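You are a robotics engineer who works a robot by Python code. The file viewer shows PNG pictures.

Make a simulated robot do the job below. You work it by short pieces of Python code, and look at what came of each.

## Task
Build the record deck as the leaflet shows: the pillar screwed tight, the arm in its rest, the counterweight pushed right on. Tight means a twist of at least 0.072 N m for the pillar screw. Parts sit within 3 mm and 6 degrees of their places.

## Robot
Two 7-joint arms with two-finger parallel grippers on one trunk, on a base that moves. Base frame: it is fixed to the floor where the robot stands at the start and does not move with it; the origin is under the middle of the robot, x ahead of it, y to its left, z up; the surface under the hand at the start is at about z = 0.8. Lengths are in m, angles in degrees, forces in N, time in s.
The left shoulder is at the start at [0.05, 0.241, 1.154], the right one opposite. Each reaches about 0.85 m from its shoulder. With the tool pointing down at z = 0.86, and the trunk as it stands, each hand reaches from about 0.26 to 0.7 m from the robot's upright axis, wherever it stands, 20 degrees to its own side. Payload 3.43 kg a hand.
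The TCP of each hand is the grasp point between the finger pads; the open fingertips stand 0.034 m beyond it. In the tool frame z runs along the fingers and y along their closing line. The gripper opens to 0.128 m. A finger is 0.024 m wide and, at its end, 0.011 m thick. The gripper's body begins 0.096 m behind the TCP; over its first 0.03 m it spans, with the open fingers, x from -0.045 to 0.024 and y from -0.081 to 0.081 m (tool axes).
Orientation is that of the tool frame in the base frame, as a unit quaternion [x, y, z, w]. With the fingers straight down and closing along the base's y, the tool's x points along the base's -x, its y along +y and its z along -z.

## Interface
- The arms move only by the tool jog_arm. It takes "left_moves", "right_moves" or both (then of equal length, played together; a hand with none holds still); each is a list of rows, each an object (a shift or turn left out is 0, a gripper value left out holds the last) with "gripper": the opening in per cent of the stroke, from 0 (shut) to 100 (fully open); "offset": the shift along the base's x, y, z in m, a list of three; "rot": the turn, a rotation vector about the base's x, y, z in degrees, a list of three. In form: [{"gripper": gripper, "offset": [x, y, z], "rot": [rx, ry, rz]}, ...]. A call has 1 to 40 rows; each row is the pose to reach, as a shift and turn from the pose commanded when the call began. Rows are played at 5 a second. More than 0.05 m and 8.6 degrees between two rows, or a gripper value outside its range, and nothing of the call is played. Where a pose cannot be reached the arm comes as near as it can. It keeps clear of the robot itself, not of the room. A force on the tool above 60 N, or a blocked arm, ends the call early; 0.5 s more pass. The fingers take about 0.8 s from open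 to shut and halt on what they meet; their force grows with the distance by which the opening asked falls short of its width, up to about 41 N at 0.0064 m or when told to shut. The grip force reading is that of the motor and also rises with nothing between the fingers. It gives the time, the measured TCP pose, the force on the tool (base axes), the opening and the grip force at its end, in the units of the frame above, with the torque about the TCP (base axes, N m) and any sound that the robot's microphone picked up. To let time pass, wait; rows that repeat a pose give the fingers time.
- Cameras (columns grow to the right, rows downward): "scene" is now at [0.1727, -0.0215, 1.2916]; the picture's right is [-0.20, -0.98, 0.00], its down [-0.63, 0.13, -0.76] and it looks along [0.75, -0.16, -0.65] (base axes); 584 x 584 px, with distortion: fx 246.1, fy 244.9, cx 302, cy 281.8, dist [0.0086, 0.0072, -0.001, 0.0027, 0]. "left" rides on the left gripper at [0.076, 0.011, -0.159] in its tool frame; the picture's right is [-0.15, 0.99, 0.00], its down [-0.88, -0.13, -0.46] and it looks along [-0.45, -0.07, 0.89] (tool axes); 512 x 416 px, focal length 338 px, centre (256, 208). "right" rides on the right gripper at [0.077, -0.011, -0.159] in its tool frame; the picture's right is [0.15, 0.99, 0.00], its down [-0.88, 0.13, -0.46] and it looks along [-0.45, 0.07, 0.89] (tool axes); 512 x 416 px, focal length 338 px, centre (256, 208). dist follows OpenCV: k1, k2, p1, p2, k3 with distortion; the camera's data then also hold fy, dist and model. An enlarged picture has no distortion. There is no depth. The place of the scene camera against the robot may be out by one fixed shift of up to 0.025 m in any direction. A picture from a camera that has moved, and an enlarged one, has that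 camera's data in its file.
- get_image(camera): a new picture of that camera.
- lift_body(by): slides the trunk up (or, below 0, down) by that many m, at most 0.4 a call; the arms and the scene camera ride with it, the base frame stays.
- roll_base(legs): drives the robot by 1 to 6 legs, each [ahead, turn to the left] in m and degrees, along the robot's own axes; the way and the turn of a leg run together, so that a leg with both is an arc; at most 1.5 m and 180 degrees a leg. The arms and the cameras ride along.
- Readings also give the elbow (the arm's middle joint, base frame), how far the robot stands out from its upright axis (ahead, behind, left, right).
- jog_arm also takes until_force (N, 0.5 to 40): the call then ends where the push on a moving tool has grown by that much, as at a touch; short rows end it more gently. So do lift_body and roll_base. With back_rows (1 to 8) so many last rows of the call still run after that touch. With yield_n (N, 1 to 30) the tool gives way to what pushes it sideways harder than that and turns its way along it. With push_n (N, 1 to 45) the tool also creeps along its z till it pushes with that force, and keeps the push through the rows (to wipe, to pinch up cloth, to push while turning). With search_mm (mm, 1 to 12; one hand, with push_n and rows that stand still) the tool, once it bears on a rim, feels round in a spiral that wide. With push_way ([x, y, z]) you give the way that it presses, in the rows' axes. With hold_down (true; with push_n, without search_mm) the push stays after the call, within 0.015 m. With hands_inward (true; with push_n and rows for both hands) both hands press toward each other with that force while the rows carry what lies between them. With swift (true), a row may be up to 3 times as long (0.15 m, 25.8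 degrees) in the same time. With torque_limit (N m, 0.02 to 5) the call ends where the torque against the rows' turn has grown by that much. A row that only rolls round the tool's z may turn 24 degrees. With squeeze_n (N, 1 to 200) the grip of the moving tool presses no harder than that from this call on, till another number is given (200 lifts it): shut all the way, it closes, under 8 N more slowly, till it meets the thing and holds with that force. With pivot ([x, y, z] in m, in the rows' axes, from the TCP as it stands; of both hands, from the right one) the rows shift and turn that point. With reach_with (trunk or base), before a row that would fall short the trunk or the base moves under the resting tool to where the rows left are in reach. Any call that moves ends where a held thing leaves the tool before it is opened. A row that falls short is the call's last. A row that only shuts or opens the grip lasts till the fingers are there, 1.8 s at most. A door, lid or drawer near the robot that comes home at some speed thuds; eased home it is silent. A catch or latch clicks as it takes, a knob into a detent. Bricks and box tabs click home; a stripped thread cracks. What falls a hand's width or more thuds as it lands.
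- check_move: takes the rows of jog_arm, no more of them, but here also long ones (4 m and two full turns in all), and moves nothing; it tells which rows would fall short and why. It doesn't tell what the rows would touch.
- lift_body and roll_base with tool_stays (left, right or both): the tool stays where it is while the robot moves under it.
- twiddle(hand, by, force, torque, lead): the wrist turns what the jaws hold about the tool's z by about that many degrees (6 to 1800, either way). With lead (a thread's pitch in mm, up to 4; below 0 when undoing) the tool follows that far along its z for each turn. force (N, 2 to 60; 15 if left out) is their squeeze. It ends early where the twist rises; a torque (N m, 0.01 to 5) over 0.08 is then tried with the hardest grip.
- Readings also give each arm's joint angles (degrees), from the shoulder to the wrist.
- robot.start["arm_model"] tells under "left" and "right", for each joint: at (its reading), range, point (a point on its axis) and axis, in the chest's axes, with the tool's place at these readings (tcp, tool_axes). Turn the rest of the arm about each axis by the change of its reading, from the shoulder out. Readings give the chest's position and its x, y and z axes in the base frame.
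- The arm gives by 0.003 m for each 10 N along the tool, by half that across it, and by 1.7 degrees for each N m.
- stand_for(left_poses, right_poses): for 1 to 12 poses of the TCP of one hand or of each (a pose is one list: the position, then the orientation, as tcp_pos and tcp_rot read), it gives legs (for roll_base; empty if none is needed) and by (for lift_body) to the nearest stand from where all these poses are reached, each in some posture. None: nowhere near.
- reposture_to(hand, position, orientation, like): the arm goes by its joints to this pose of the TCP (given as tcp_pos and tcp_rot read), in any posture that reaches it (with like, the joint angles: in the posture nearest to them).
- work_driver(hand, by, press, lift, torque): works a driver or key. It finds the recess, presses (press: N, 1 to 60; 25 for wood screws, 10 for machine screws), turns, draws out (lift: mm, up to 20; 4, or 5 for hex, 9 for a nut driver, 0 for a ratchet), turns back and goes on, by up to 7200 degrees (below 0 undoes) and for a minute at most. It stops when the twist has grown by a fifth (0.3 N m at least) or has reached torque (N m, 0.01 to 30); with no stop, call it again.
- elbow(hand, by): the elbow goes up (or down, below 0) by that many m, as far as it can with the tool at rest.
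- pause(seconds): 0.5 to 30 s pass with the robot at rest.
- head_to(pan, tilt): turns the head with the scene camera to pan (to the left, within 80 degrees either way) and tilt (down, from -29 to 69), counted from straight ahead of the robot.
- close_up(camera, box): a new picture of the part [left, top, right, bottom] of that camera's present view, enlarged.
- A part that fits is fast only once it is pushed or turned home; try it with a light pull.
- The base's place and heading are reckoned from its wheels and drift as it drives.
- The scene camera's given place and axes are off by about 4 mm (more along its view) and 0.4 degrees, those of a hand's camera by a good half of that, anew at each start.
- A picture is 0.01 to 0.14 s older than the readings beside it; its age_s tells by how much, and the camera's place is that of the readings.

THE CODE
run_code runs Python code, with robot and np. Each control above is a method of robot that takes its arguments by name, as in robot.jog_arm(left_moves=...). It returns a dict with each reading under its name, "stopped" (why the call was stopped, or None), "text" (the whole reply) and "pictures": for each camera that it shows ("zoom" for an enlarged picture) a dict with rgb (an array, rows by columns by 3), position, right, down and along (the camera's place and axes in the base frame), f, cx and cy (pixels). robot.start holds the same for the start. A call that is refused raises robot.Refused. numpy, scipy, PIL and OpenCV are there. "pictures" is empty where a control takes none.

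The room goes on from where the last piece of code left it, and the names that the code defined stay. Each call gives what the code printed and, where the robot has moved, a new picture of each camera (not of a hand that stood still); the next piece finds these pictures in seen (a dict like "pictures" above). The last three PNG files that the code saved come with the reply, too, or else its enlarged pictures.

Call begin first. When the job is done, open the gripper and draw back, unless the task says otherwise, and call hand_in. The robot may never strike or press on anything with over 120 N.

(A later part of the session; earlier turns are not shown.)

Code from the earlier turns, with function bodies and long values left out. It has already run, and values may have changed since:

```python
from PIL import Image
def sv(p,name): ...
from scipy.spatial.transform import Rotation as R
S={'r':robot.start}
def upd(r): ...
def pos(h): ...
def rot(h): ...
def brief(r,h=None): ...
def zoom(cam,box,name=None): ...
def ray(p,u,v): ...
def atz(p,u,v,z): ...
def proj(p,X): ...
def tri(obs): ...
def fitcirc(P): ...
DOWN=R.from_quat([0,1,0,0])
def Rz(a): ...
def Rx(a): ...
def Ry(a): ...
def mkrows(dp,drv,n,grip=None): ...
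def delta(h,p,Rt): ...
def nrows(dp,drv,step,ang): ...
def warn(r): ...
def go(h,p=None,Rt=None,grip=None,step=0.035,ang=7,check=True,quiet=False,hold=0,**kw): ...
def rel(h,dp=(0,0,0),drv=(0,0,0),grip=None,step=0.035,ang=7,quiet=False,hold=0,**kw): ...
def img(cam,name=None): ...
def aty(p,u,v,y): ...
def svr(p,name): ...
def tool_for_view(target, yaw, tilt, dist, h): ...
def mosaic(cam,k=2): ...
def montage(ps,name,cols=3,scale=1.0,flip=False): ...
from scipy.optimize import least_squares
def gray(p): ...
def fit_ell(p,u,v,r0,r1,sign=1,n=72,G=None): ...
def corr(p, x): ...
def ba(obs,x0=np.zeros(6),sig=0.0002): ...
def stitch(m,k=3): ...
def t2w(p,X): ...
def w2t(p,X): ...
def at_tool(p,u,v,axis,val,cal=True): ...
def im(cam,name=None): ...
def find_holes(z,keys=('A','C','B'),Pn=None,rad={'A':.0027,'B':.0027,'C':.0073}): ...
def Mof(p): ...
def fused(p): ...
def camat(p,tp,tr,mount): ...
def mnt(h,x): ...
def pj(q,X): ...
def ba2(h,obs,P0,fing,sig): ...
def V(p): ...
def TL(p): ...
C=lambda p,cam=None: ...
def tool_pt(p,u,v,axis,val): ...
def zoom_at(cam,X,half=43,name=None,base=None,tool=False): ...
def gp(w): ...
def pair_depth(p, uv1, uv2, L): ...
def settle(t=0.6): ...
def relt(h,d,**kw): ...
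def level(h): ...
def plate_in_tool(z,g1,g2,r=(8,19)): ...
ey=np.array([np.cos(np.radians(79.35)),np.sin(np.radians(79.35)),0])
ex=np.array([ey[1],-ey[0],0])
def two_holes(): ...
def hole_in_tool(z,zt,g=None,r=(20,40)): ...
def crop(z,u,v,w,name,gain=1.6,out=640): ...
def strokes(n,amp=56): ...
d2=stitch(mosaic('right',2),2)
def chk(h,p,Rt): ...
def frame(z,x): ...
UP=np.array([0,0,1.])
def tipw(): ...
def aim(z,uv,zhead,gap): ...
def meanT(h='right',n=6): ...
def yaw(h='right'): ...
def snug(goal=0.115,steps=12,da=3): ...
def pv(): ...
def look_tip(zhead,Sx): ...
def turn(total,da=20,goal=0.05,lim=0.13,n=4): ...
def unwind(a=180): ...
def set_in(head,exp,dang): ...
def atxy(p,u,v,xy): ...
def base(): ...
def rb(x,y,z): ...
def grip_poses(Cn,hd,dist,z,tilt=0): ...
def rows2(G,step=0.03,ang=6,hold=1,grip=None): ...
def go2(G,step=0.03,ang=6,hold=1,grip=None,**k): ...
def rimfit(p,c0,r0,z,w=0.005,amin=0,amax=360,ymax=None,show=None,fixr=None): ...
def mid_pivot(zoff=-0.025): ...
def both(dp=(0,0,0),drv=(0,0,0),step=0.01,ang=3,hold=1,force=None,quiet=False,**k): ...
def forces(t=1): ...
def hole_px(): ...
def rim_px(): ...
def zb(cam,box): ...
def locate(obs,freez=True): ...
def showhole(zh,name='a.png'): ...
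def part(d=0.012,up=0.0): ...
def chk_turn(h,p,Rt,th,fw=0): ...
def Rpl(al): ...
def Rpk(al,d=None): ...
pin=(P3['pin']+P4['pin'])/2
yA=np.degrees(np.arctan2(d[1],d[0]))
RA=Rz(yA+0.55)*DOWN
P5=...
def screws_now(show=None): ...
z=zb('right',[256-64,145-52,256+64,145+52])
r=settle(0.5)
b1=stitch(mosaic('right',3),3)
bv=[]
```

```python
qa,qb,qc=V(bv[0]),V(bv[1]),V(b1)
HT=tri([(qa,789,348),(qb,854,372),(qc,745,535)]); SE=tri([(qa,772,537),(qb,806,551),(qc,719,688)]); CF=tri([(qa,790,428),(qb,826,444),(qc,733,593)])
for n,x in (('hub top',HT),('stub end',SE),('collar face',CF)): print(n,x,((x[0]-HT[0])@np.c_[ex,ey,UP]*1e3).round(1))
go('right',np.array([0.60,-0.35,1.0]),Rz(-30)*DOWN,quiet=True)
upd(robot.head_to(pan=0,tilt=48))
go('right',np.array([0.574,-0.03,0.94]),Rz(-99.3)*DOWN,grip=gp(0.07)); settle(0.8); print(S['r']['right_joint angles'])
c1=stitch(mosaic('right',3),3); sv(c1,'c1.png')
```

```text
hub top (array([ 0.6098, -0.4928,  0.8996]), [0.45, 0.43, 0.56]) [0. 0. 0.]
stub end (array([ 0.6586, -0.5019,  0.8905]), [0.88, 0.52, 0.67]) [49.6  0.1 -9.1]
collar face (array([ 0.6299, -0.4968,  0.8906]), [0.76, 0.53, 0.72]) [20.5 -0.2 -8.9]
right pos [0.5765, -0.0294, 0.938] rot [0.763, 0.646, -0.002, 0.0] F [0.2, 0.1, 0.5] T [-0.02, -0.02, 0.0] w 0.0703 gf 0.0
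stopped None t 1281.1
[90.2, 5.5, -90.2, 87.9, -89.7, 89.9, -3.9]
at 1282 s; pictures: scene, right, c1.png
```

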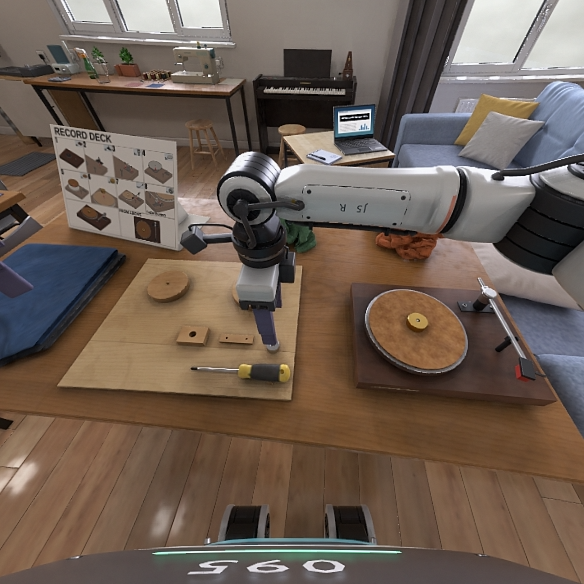

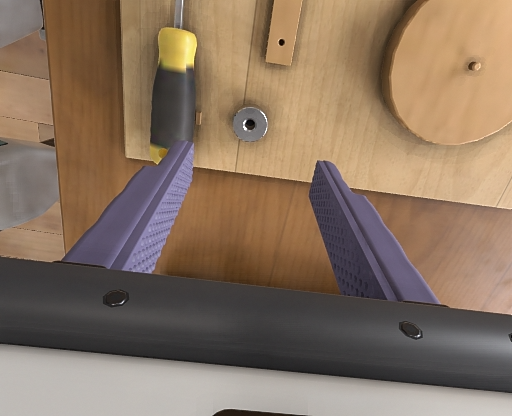

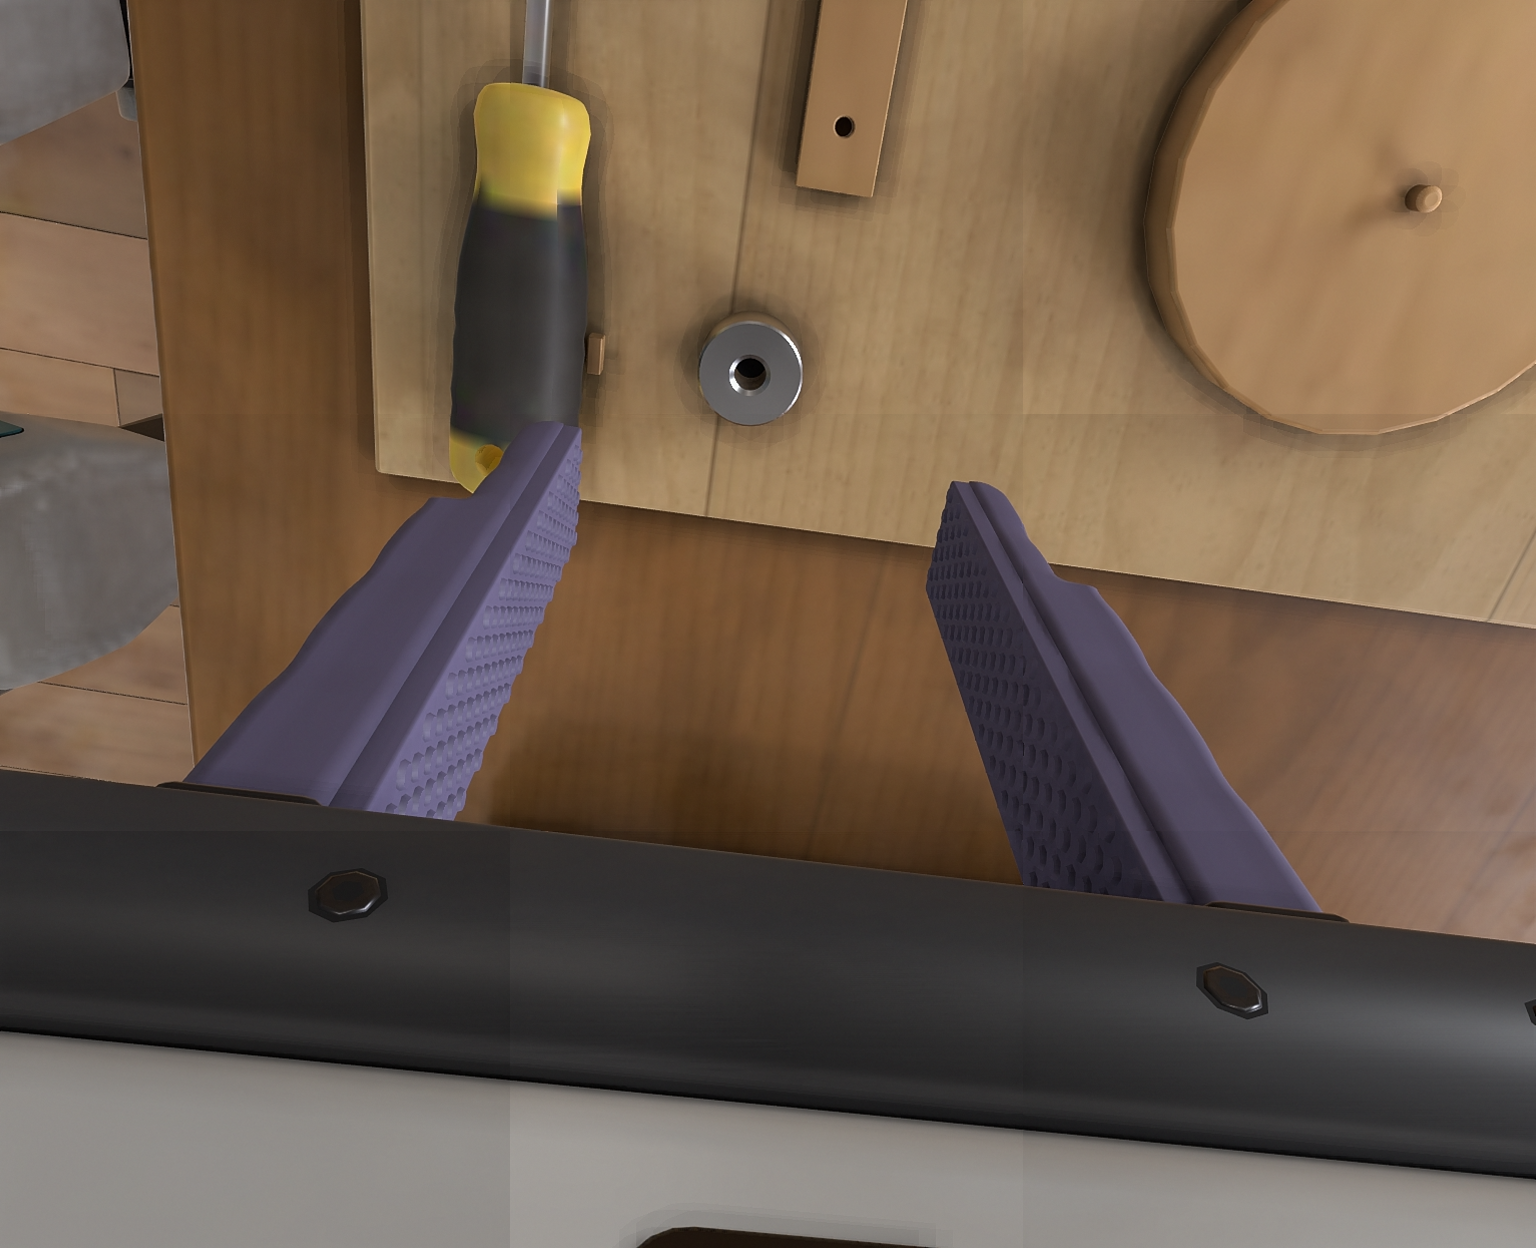

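```python
cw=atz(V(c1),750,373,0.8235); print(cw)
go('right',np.r_[cw[:2],0.885]-ey*0.070+ex*0.009,Rz(-100.6)*DOWN,quiet=True); settle(0.8)
c2=zoom_at('right',cw,43,'c2.png')
zoom('scene',[130,165,190,225],'lf.png');
```

```text
[ 0.5736 -0.0214  0.8235]
at 1284 s; pictures: scene, right, c2.png, lf.png
```

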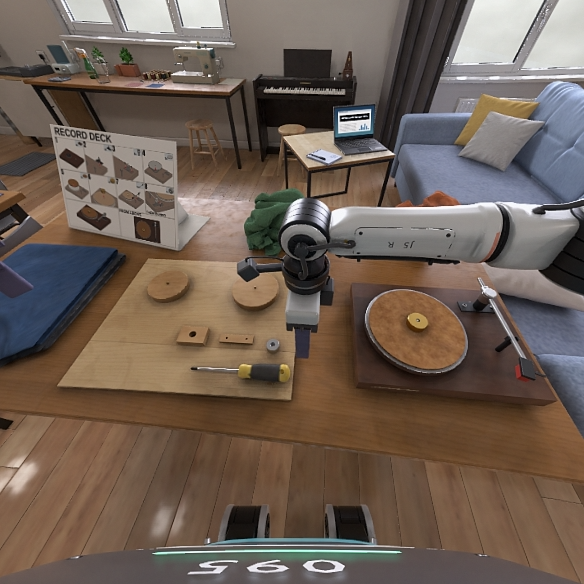

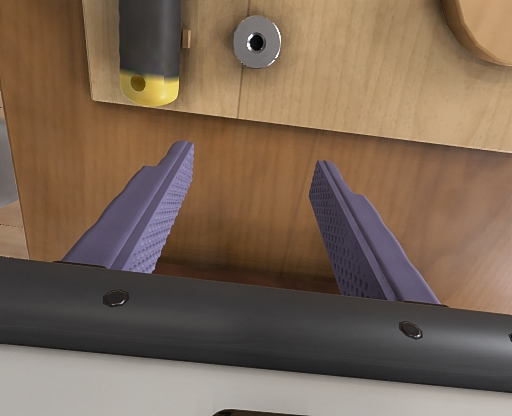

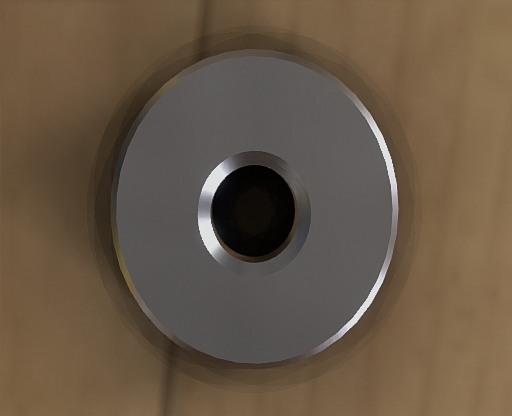

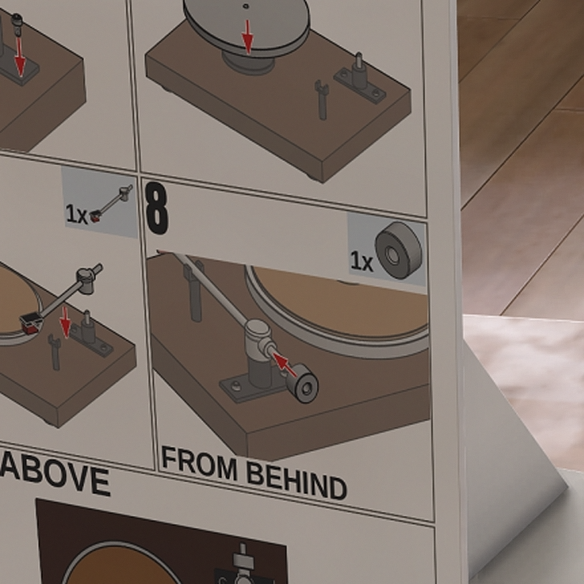

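```python
e=fit_ell(c2,255,212,48,68,sign=0); print(e)
cwt=atz(V(c2),255,211,0.8235); print(cwt)
cw=(cw+cwt)/2
AL=40; RK=Rpk(AL); corner=np.array([-0.012,0,0.034])
def Ppk(h): return np.r_[cw[:2],0.807+h]-RK.apply(corner)
go('right',np.r_[cw[:2],0.95]-ey*0.04,None,grip=gp(0.04),quiet=True)
go('right',Ppk(0.08),RK,ang=6); settle(0.5)
go('right',Ppk(0.025),RK,step=0.012,until_force=4); settle(0.8); print(S['r']['right_joint angles'],S['r']['right_elbow'])
c3=stitch(mosaic('right',3),3); sv(c3,'c3.png')
```

```text
(254.26084899902344, 213.84278869628906, (113.25958251953125, 126.40664672851562), 41)
[ 0.5733 -0.0216  0.8235]
right pos [0.5715, -0.0417, 0.9198] rot [0.697, 0.578, 0.326, -0.273] F [1.4, 0.5, 0.0] T [-0.02, -0.01, 0.03] w 0.0404 gf 0.0
stopped None t 1287.2
right pos [0.5689, -0.0389, 0.863] rot [0.699, 0.579, 0.323, -0.269] F [-0.6, 0.1, -0.5] T [0.01, -0.01, -0.01] w 0.0404 gf 0.0
stopped None t 1290.5
[59.6, 38.1, -82.6, 107.3, -95.7, 39.2, -26.9] [0.3848, -0.4732, 1.0438]
at 1291 s; pictures: scene, right, c3.png
```

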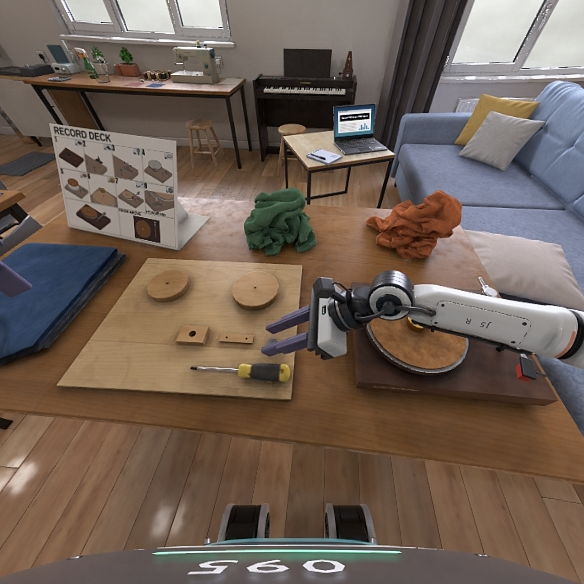

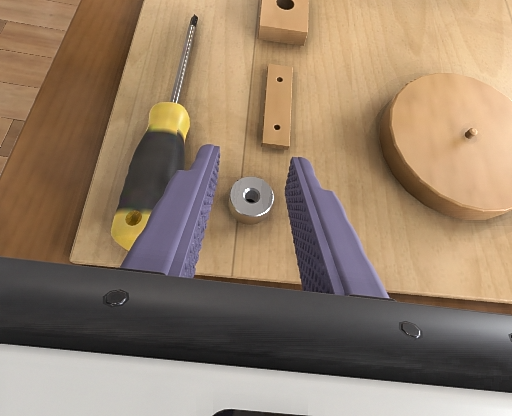

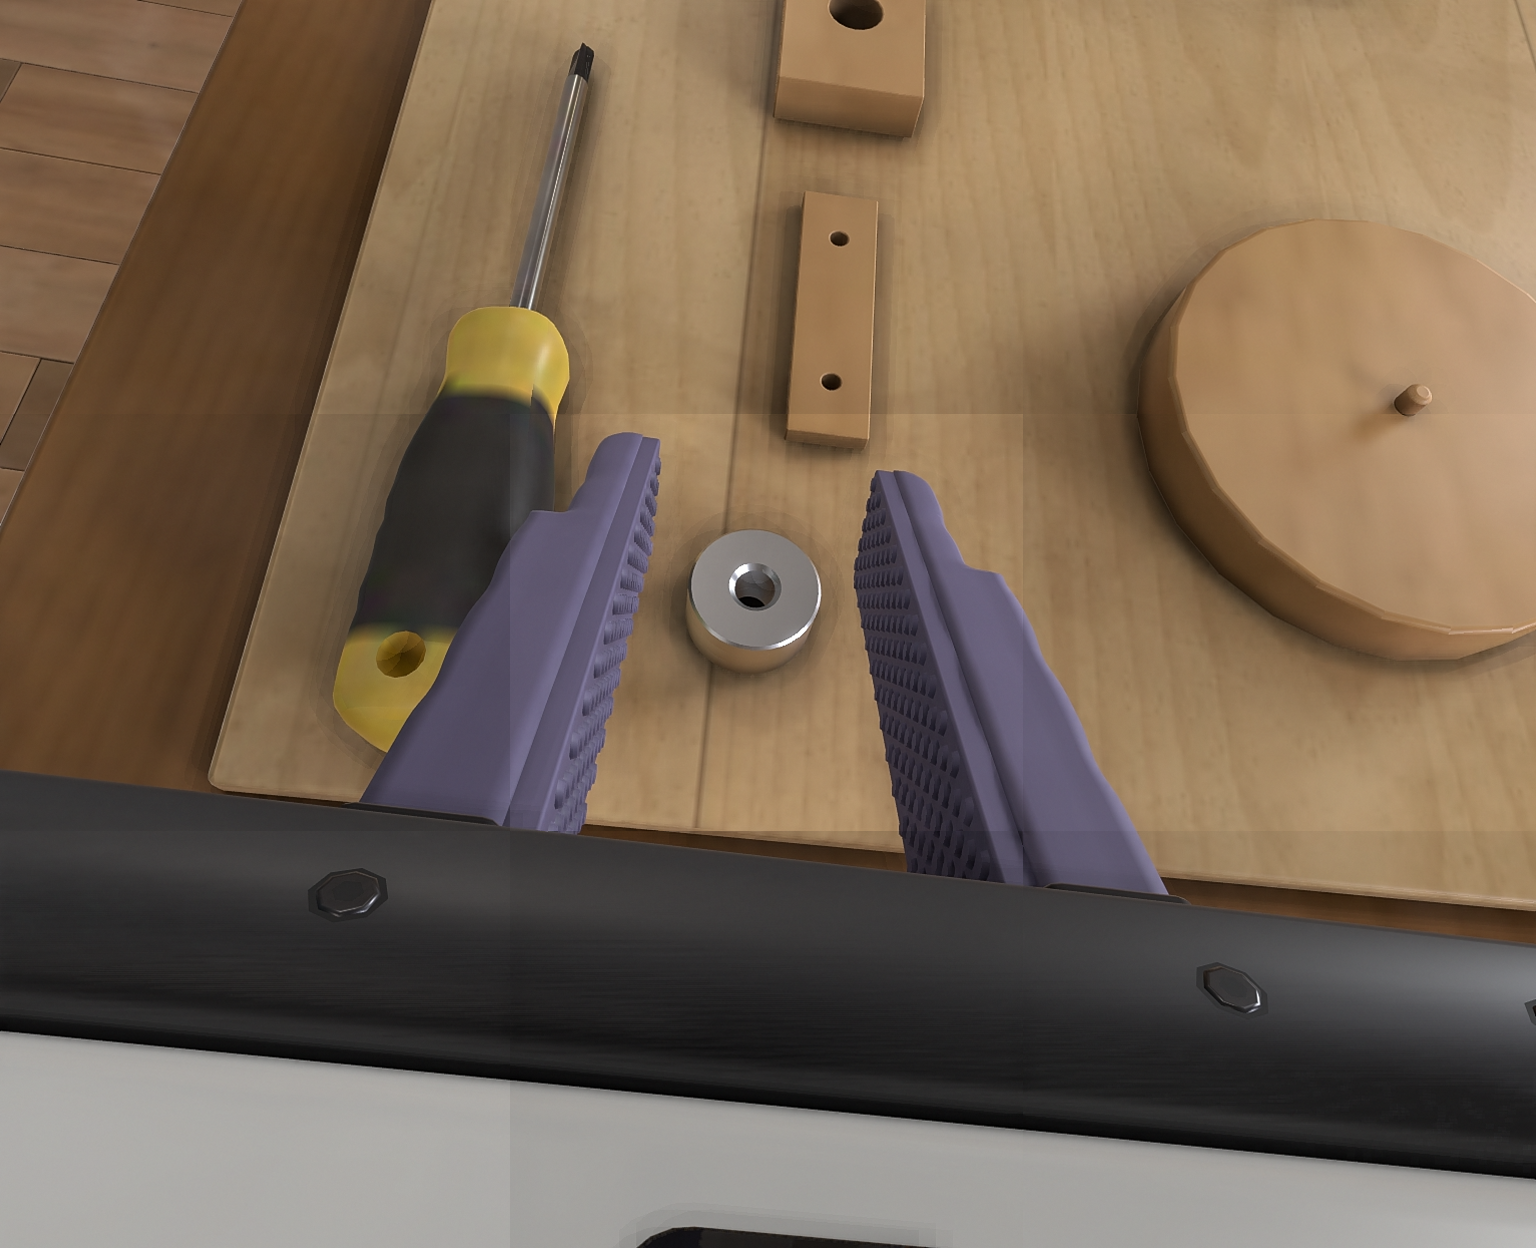

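```python
r=upd(robot.elbow(hand='right',by=0.04)); print(r['stopped'],r['right_elbow'],r['right_joint angles']); settle(0.6)
def cwmeas(show='z.png'):
    z=zoom_at('right',cw,43,show); q=V(z); u,v=proj(q,cw); rpx=q['f']*0.0056/np.linalg.norm(cw-q['position'])
    c,rr,n,N=rimfit(z,cw,0.0137,0.8232,w=0.0025)
    cor=t2w(z,corner)
    print('centre',c,'r',rr,n,N,'corner',cor,'diff ex,ey',((c-cor)@np.c_[ex,ey])*1e3)
    return c,cor
c_,cor=cwmeas()
print(atz(V(c3),755,586,0.8232), t2w(c3,corner))
```

```text
None [0.4029, -0.4749, 1.086] [69.9, 38.3, -95.5, 107.2, -90.5, 30.6, -26.2]
centre [ 0.5734 -0.0212  0.8232] r 0.013850059424174926 163 180 corner [ 0.5723 -0.02    0.8328] diff ex,ey [ 1.3082 -0.947 ]
[ 0.5732 -0.0206  0.8232] [ 0.5723 -0.0199  0.8328]
at 1293 s; pictures: scene, z.png
```

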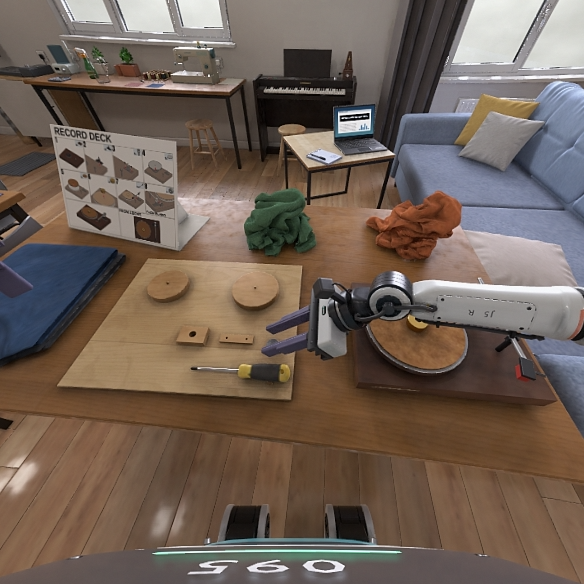

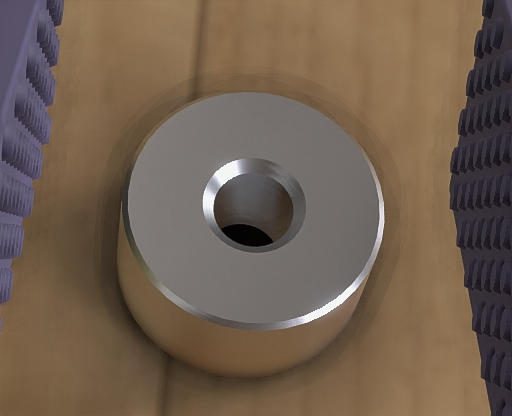

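```python
d=c_-cor; d[2]=0.809-cor[2]
rel('right',d,step=0.003,until_force=3); r=settle(0.8); print(r['right_mean force'],r['right_elbow'])
c_,cor=cwmeas()
zoom('scene',[240,290,340,390],'zs.png');
```

```text
right pos [0.5709, -0.0404, 0.8393] rot [0.697, 0.58, 0.324, -0.27] F [-0.1, -0.2, 2.2] T [0.03, -0.05, 0.0] w 0.0404 gf 0.0
stopped None t 1294.6
[0.14, -0.09, 2.7] [0.3974, -0.473, 1.0709]
centre [ 0.5733 -0.0216  0.8232] r 0.013520877462565478 166 180 corner [ 0.5742 -0.0227  0.8082] diff ex,ey [-1.0713  0.995 ]
at 1295 s; pictures: scene, right, z.png, zs.png
```

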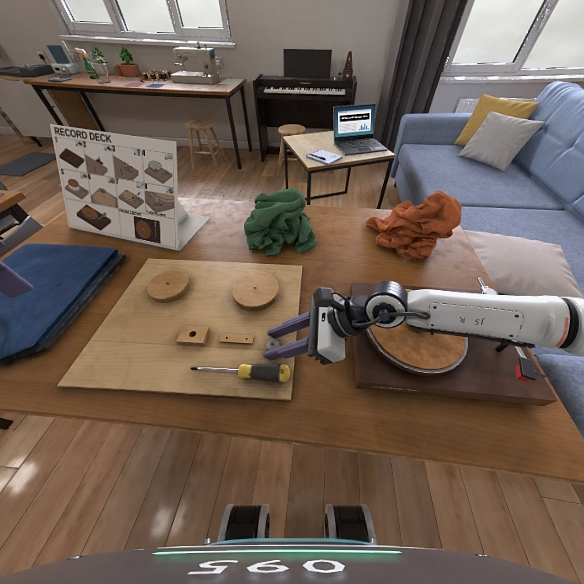

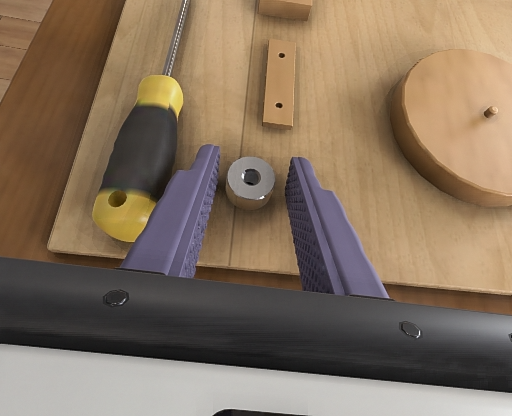

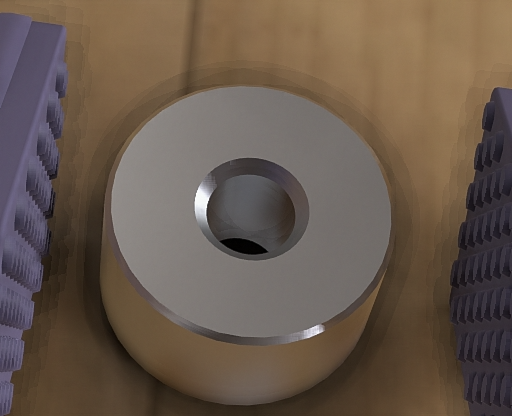

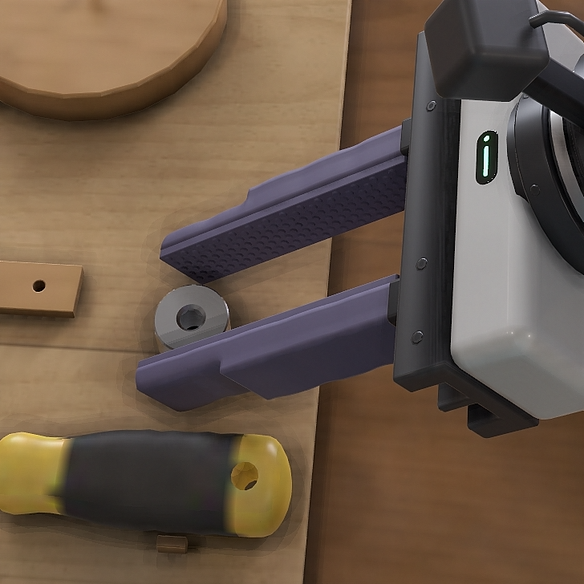

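```python
rel('right',-ex*0.0006+ey*0.001+UP*0.0016,step=0.002); r=settle(0.8); print(r['right_mean force'])
c_,cor=cwmeas()
```

```text
right pos [0.5697, -0.0386, 0.8396] rot [0.698, 0.579, 0.323, -0.269] F [-0.6, -0.7, -0.4] T [0.0, 0.01, 0.01] w 0.0404 gf 0.1
stopped None t 1296.1
[-0.2, 0.25, -0.18]
centre [ 0.5734 -0.0216  0.8232] r 0.01347496618149673 155 180 corner [ 0.5732 -0.0206  0.8088] diff ex,ey [ 0.4216 -0.9699]
at 1297 s; pictures: scene, z.png
```

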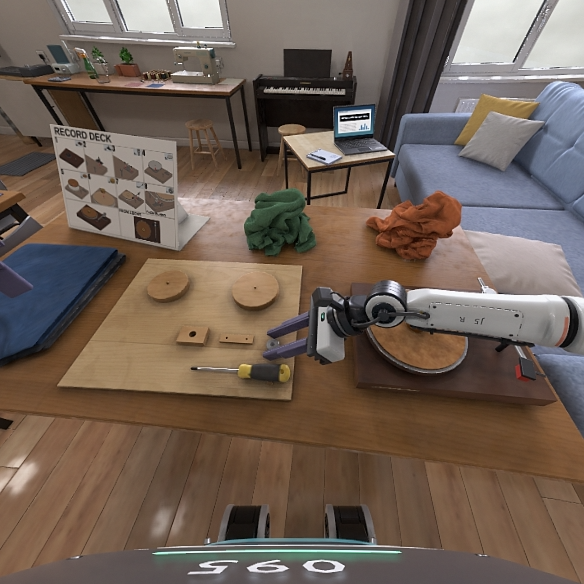

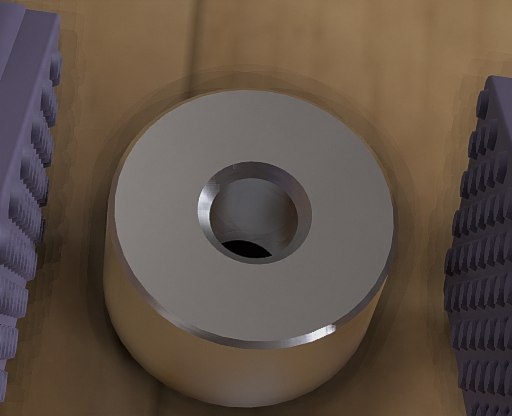

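```python
BOX=[256-43,182-35,256+43,182+35]
w0=zb('right',BOX)
rel('right',grip=gp(0.033),hold=2,quiet=True)
rel('right',grip=0,squeeze_n=12,hold=3)
rel('right',grip=0,squeeze_n=200,hold=3); settle(0.5)
w1=zb('right',BOX)
rel('right',[0,0,0.02],step=0.004); r=settle(0.8); print(r['right_mean force'],r['right_grip_width'])
w2=zb('right',BOX)
montage([w0,w1,w2],'cmp.png',cols=3)
```

```text
right pos [0.5699, -0.0385, 0.8399] rot [0.698, 0.579, 0.323, -0.269] F [0.0, 0.3, 0.3] T [0.01, -0.02, 0.01] w 0.0275 gf 10.8
stopped None t 1299.4
right pos [0.5699, -0.0385, 0.8399] rot [0.697, 0.58, 0.322, -0.27] F [-0.5, 0.3, -0.3] T [0.0, 0.02, -0.02] w 0.0268 gf 38.3
stopped None t 1300.3
right pos [0.5701, -0.0407, 0.8617] rot [0.698, 0.579, 0.323, -0.269] F [0.0, -0.1, 0.0] T [0.01, 0.0, -0.03] w 0.0268 gf 38.9
stopped None t 1302.4
[0.1, -0.32, -0.81] 0.0268
at 1303 s; pictures: scene, right, cmp.png
```

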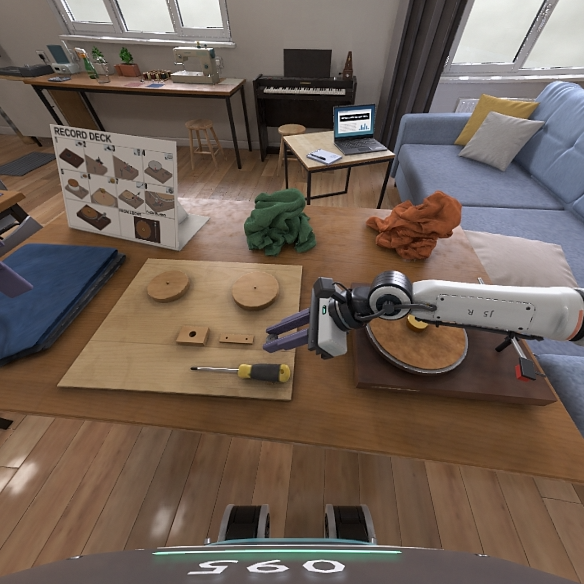

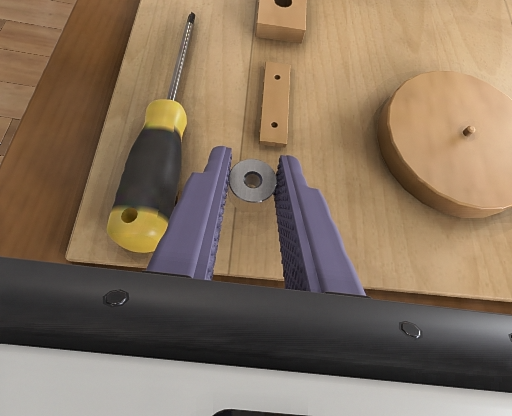

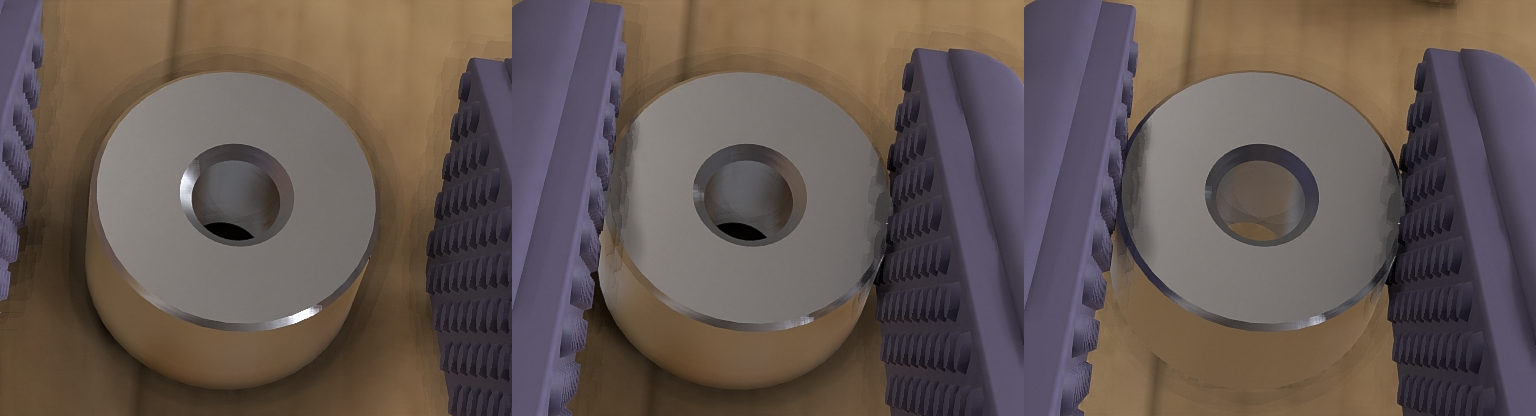

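```python
c_,rr,n_,N_=rimfit(w1,cw,0.0056,0.8232,w=0.001); print(c_,rr,n_,N_)
ft=w2t(w1,atz(V(w1),238,195,0.8232)); print('face in tool',ft, w2t(w1,c_))
nt=w1['tr'].inv().apply(UP); print('axis in tool',nt)
se=SE[0].copy(); se[2]=0.8900
ax=(SE[0]-HT[0]); ax[2]=0; ax/=np.linalg.norm(ax); print(np.degrees(np.arctan2(ax[1],ax[0])), yA)
ax=np.array([np.cos(np.radians(yA)),np.sin(np.radians(yA)),0]); ay=np.cross(UP,ax)
# orientation: nt -> -ax, tool y -> ay
yt=np.array([0,1.,0]); yt-=nt*(yt@nt); yt/=np.linalg.norm(yt)
RP=R.from_matrix(np.c_[-ax,ay,np.cross(-ax,ay)]@np.c_[nt,yt,np.cross(nt,yt)].T)
print(RP.as_matrix().round(3))
def Ppl(gap,up=0): return se+ax*gap+UP*up-RP.apply(ft)
go('right',np.r_[pos('right')[:2],0.99],None,step=0.025,quiet=True)
go('right',np.array([0.60,-0.20,1.02]),Rz(-65)*DOWN,step=0.03,ang=6)
print(S['r']['right_joint angles'],S['r']['right_elbow'])
print(chk('right',Ppl(0.02,0.10),RP)); print(chk('right',Ppl(0.005,0),RP)); print(chk('right',Ppl(-0.03,0),RP))
```

```text
[ 0.5734 -0.0215  0.8232] 0.00538488065174531 180 180
face in tool [-0.0016  0.0004  0.0239] [-0.0015  0.0005  0.0241]
axis in tool [ 0.763  -0.0029 -0.6464]
-10.541800725885084 -10.505537439403941
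[[-0.75   0.185  0.635]
 [ 0.141  0.983 -0.12 ]
 [-0.646  0.    -0.763]]
right pos [0.599, -0.2017, 1.0234] rot [0.536, 0.844, 0.003, -0.001] F [0.6, -0.4, -0.9] T [0.0, 0.0, -0.01] w 0.0267 gf 38.1
stopped None t 1307.5
[103.5, 32.1, -92.7, 97.1, -77.9, 92.7, -55.8] [0.4306, -0.4483, 1.2393]
every row is in reach
every row is in reach
every row is in reach
at 1308 s; pictures: scene, right
```

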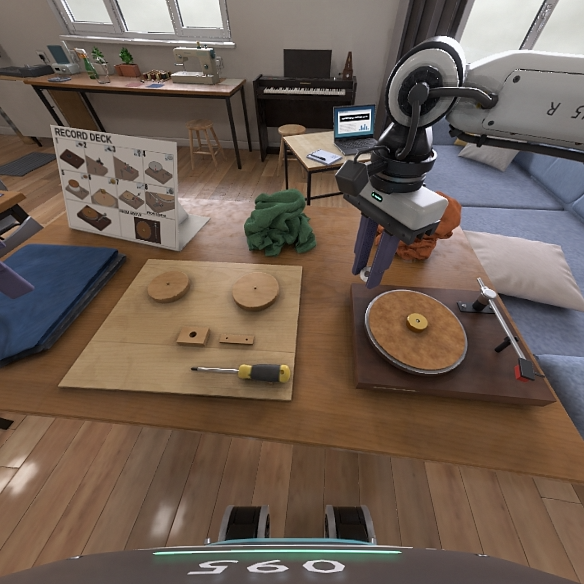

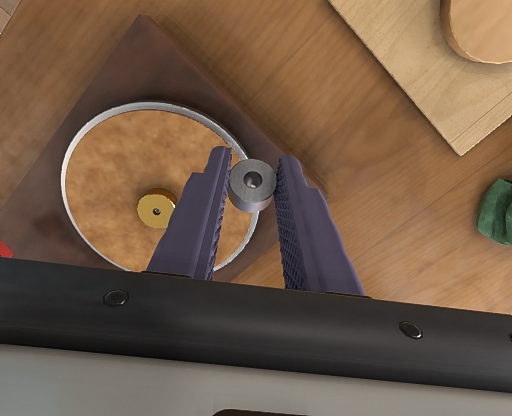

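```python
upd(robot.head_to(pan=-35,tilt=42))
go('right',Ppl(0.03,0.11),RP,step=0.03,ang=6); print(S['r']['right_joint angles'],S['r']['right_elbow'])
go('right',Ppl(0.025,0.03),RP,step=0.015); settle(0.8); print(S['r']['right_joint angles'],S['r']['right_elbow'])
d1=stitch(mosaic('right',3),3); sv(d1,'d1.png')
```

```text
right pos [0.6711, -0.5021, 1.0153] rot [0.089, 0.934, -0.034, 0.344] F [-1.1, 0.0, -1.3] T [-0.03, 0.05, 0.0] w 0.0267 gf 38.3
stopped None t 1311.9
[102.4, 76.6, -100.1, 107.2, -112.8, 59.2, -137.3] [0.2379, -0.5809, 1.1898]
right pos [0.6669, -0.5053, 0.9401] rot [0.086, 0.935, -0.031, 0.343] F [0.0, -0.8, -0.4] T [0.0, 0.01, -0.03] w 0.0268 gf 39.3
stopped None t 1313.6
[93.1, 76.9, -103.5, 106.8, -121.7, 48.9, -131.8] [0.2385, -0.5834, 1.174]
at 1314 s; pictures: scene, right, d1.png
```

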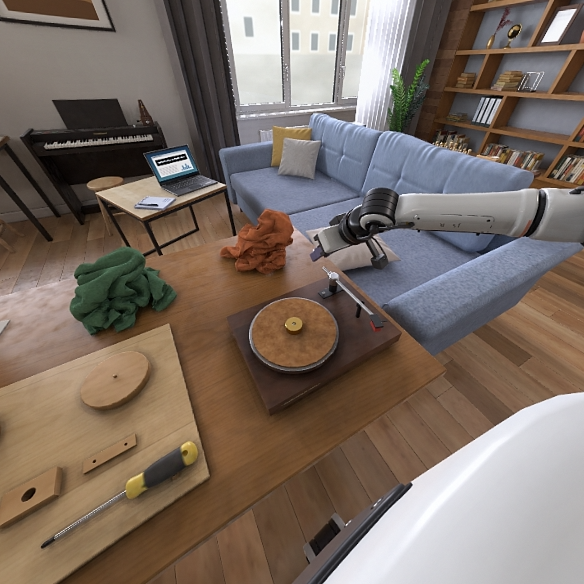

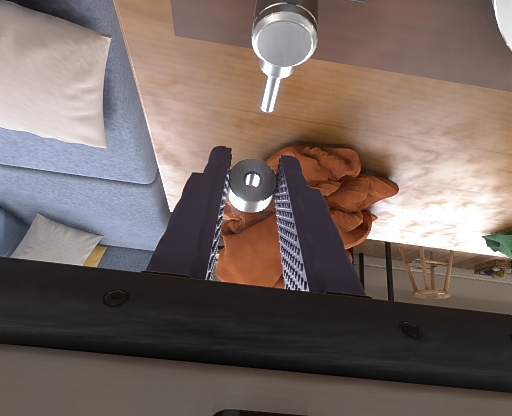

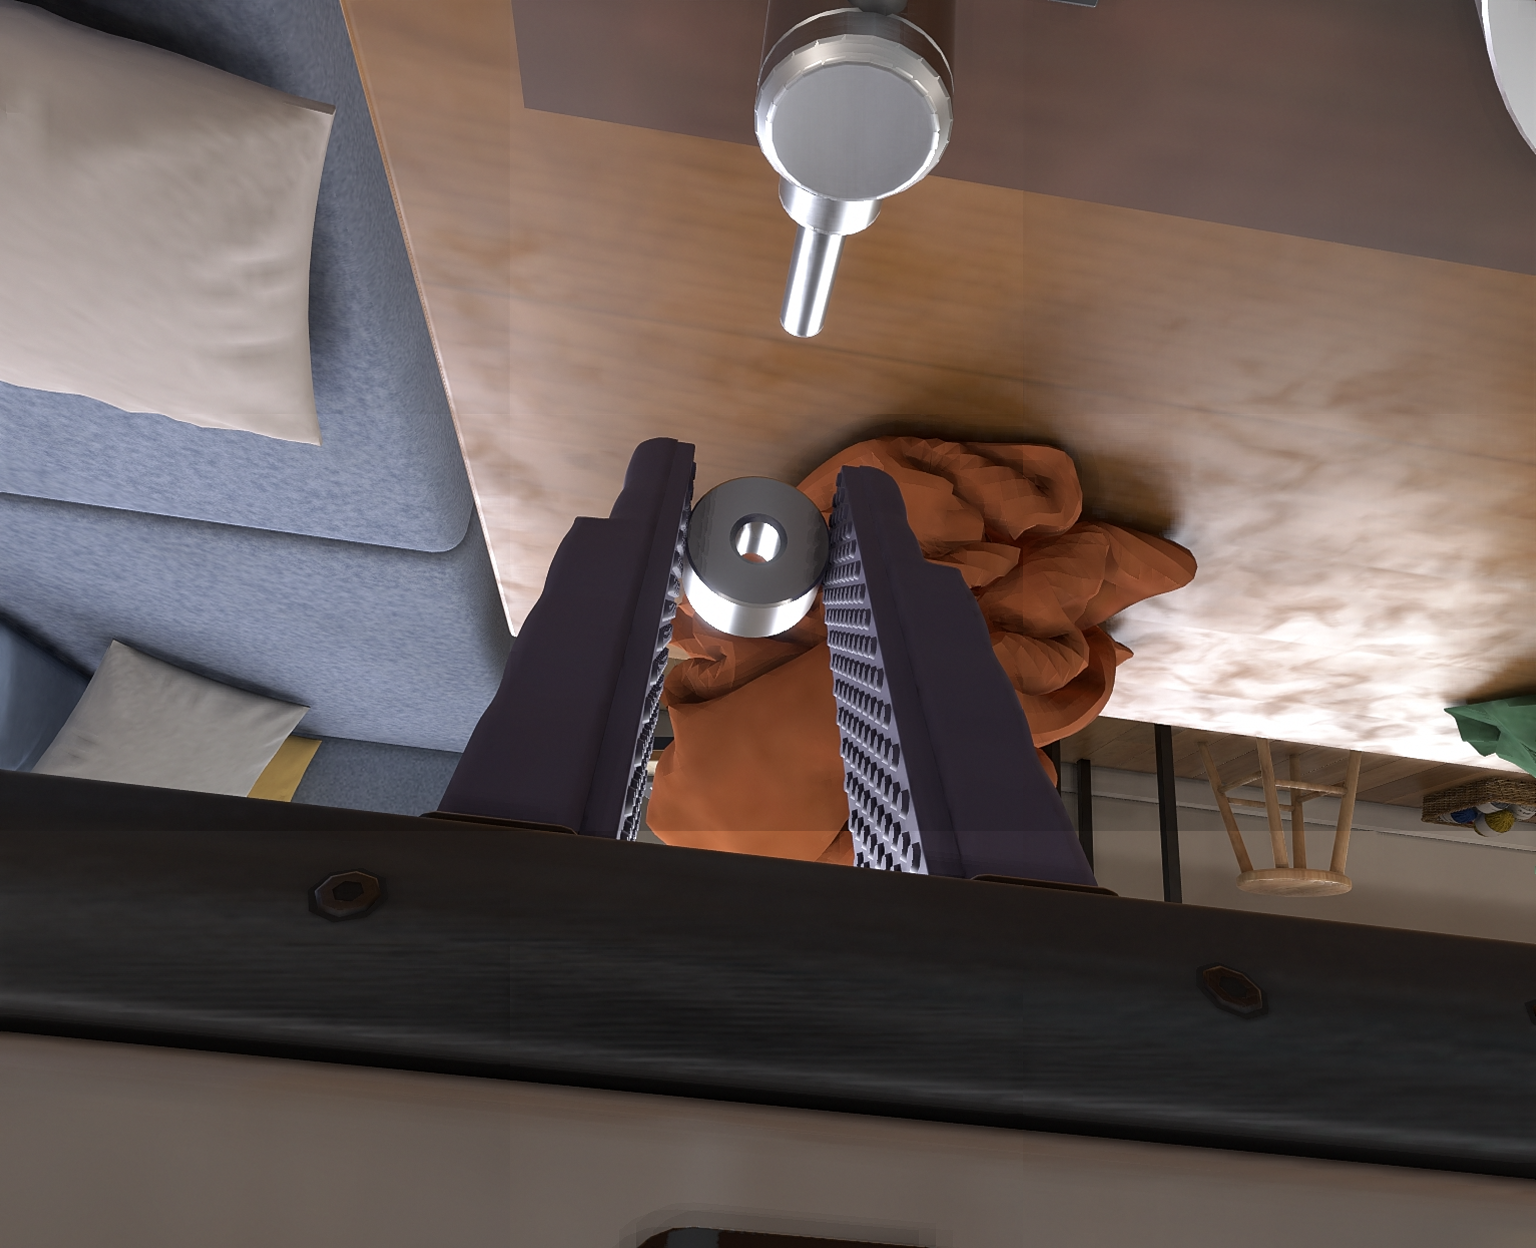

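```python
q=V(d1); print(proj(q,se),proj(q,HT[0]),proj(TL(d1),ft))
go('right',Ppl(0.022,0.0),RP,step=0.006,until_force=3); settle(0.4)
go('right',Ppl(0.010,0.0),RP,step=0.004,until_force=3); settle(0.8)
d2=stitch(mosaic('right',3),3)
BX=[256-64,150-52,256+64,150+52]
z=zb('right',[258-43,168-35,258+43,168+35]); sv(z,'z.png')
print('pred stub end',proj(V(z),se),'face',proj(TL(z),ft),'face world',t2w(z,ft),((t2w(z,ft)-se)@np.c_[ax,ay,UP])*1e3)
Image.fromarray(d2['rgb'][:750,450:1150]).save('d2.png')
zoom('scene',[300,235,370,305],'zs.png');
```

```text
[801.8934 315.7086] [852.5183 125.2964] [761.5621 537.0169]
right pos [0.6631, -0.5035, 0.9051] rot [0.086, 0.935, -0.031, 0.343] F [0.2, 0.2, -0.2] T [0.03, 0.0, 0.04] w 0.0268 gf 38.5
stopped None t 1316.2
Traceback (most recent call last):
  File "code180", line 2, in <module>
    go('right',Ppl(0.022,0.0),RP,step=0.006,until_force=3); settle(0.4)
                                                            ~~~~~~^^^^^
  File "code30", line 2, in settle
    def settle(t=0.6): return upd(robot.pause(seconds=t))
                                  ~~~~~~~~~~~^^^^^^^^^^^
Refused: 0.4 is not a number from 0.5 to 30
at 1316 s; pictures: scene, right
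```

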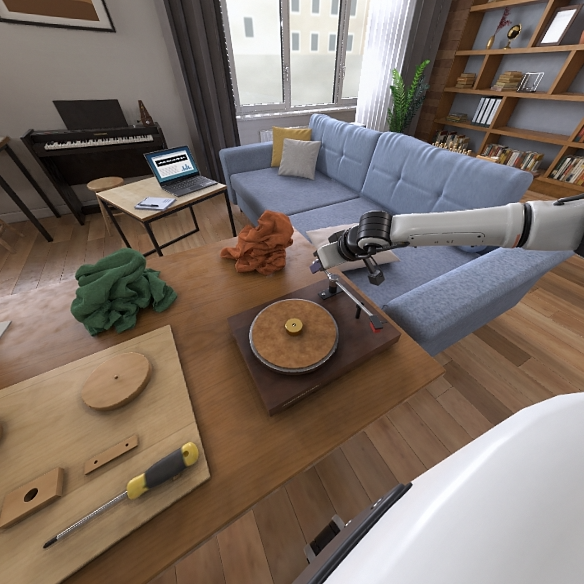

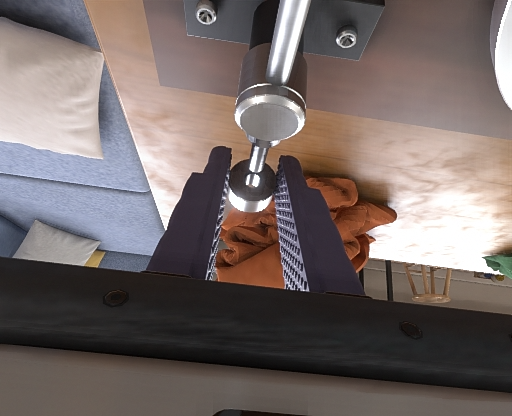

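```python
settle(0.8)
d2=stitch(mosaic('right',3),3)
z=zb('right',[258-43,168-35,258+43,168+35]); sv(z,'z.png')
print('pred stub end',proj(V(z),se),'face',proj(TL(z),ft),'face world',t2w(z,ft),((t2w(z,ft)-se)@np.c_[ax,ay,UP])*1e3)
print('hub top pred',proj(V(d2),HT[0]),'sA',proj(V(d2),P5['sA']),'sB',proj(V(d2),P5['sB']))
Image.fromarray(d2['rgb'][:750,450:1150]).save('d2.png')
zoom('scene',[300,235,370,305],'zs.png');
```

```text
pred stub end [263.0051 193.0036] face [231.3453 273.3702] face world [ 0.6797 -0.5063  0.8876] [21.5216 -0.5004 -2.3645]
hub top pred [822.3353 363.9143] sA [626.6135  49.6362] sB [1055.3597  121.6103]
at 1317 s; pictures: scene, z.png, d2.png, zs.png
```

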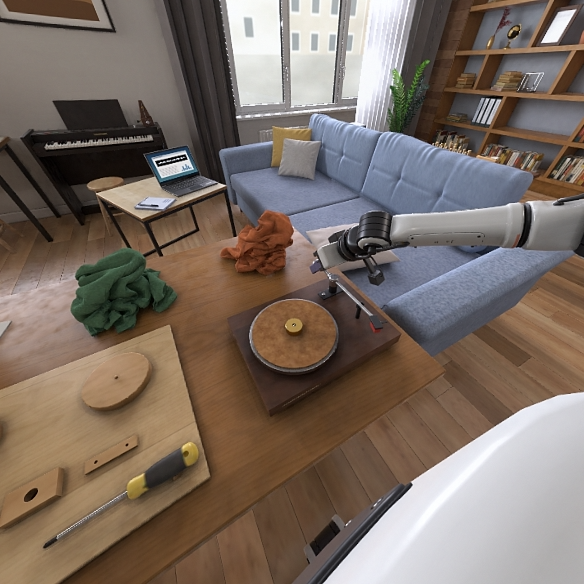

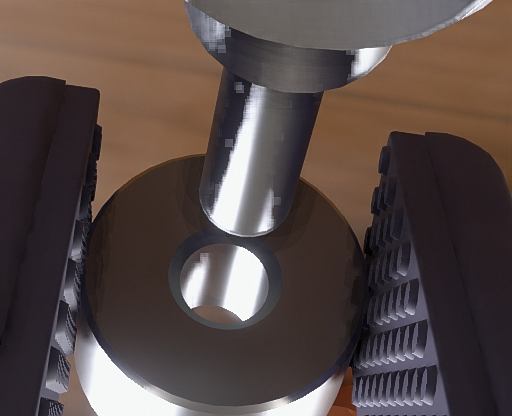

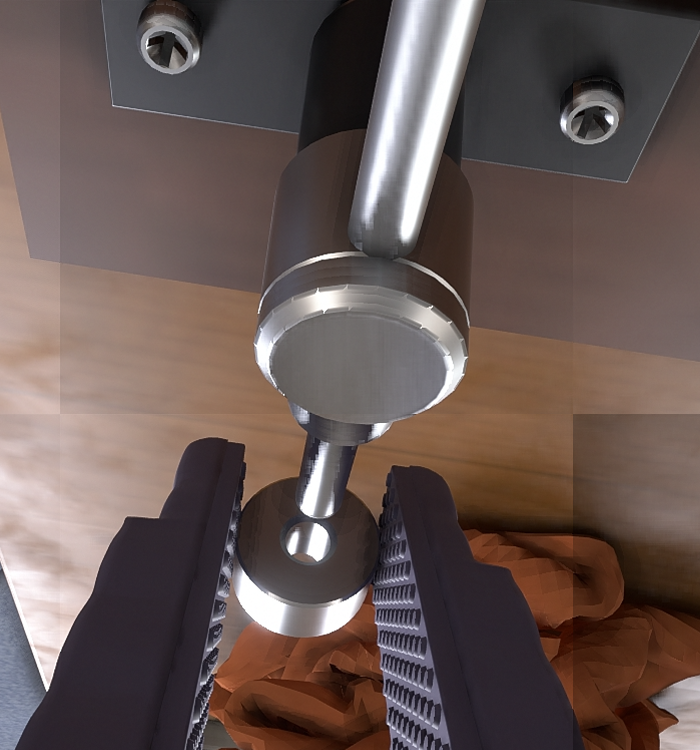

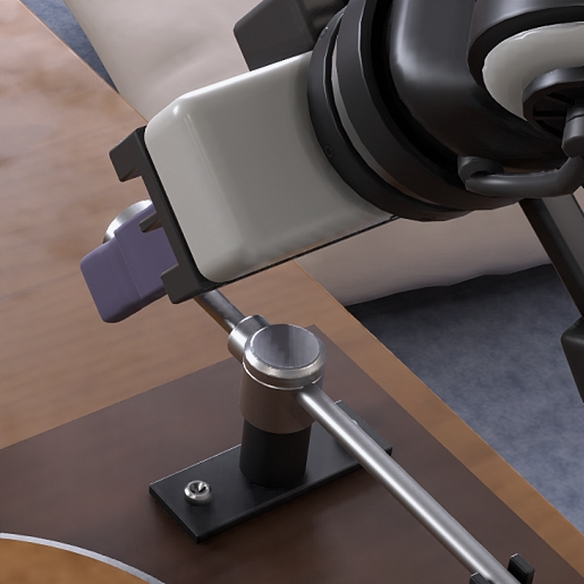

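```python
M=dict(P5); p0=np.r_[HT[0][:2],0]
off=HT[0]-P5['pin']; off[2]=0
M={k:v+off for k,v in P5.items()}
M['hub']=np.r_[HT[0][:2],0.9000]; M['se']=np.r_[HT[0][:2],0.8898]+ax*0.0496
def solve(obs,show=True):
    def T(x,X): return R.from_rotvec(np.radians(x[3:])).apply(X-M['hub'])+M['hub']+x[:3]
    qs=[V(o[0]) for o in obs]
    def res(x): return np.r_[np.concatenate([(pj(q,T(x,M[o[1]]))-o[2:4])/q['f']*np.linalg.norm(M[o[1]]-q['position'])/0.0003 for q,o in zip(qs,obs)]),x[:3]/0.002,x[3:]/0.5]
    s=least_squares(res,np.zeros(6),x_scale=[1e-3]*3+[.1]*3)
    if show: print('shift',s.x[:3]*1e3,'rot',s.x[3:].round(2),'res',np.round(s.fun[:-6]*.3,2))
    return {k:T(s.x,v) for k,v in M.items()}
Q=solve([(d2,'sA',618,52),(d2,'sB',1041,124),(d2,'pAf',563,105),(d2,'pBf',1076,181),(d2,'BR',480,258),(d2,'hub',811,366),(z,'se',246,197)])
def face_now(z,u,v):
    o,d=ray(TL(z),u,v); return o+d*((ft-o)@nt)/(d@nt)
f2=face_now(z,226,279); print('face in tool',f2*1e3,ft*1e3)
print('face rel stub end (ax,ay,up)',((t2w(z,f2)-Q['se'])@np.c_[ax,ay,UP])*1e3)
a_=Q['se']-Q['hub']; print('stub heading',np.degrees(np.arctan2(a_[1],a_[0])))
n_=-z['tr'].apply(nt); print('weight axis heading',np.degrees(np.arctan2(n_[1],n_[0])),'elev',np.degrees(np.arcsin(n_[2])))
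```

```text
shift [ 0.3846 -1.4029 -0.312 ] rot [-0.25  0.23 -0.47] res [-0.29 -0.29  0.28 -0.12 -0.01  0.45  0.3   0.41 -0.    0.31 -0.03  0.05
 -0.26 -0.89]
face in tool [-2.0823 -0.0508 23.3776] [-1.643   0.4031 23.8941]
face rel stub end (ax,ay,up) [20.9624  0.7779 -1.0154]
stub heading -11.031617302585056
weight axis heading -10.324792420571624 elev 0.014070680213625284
at 1317 s; pictures: none, as the robot has not moved
```

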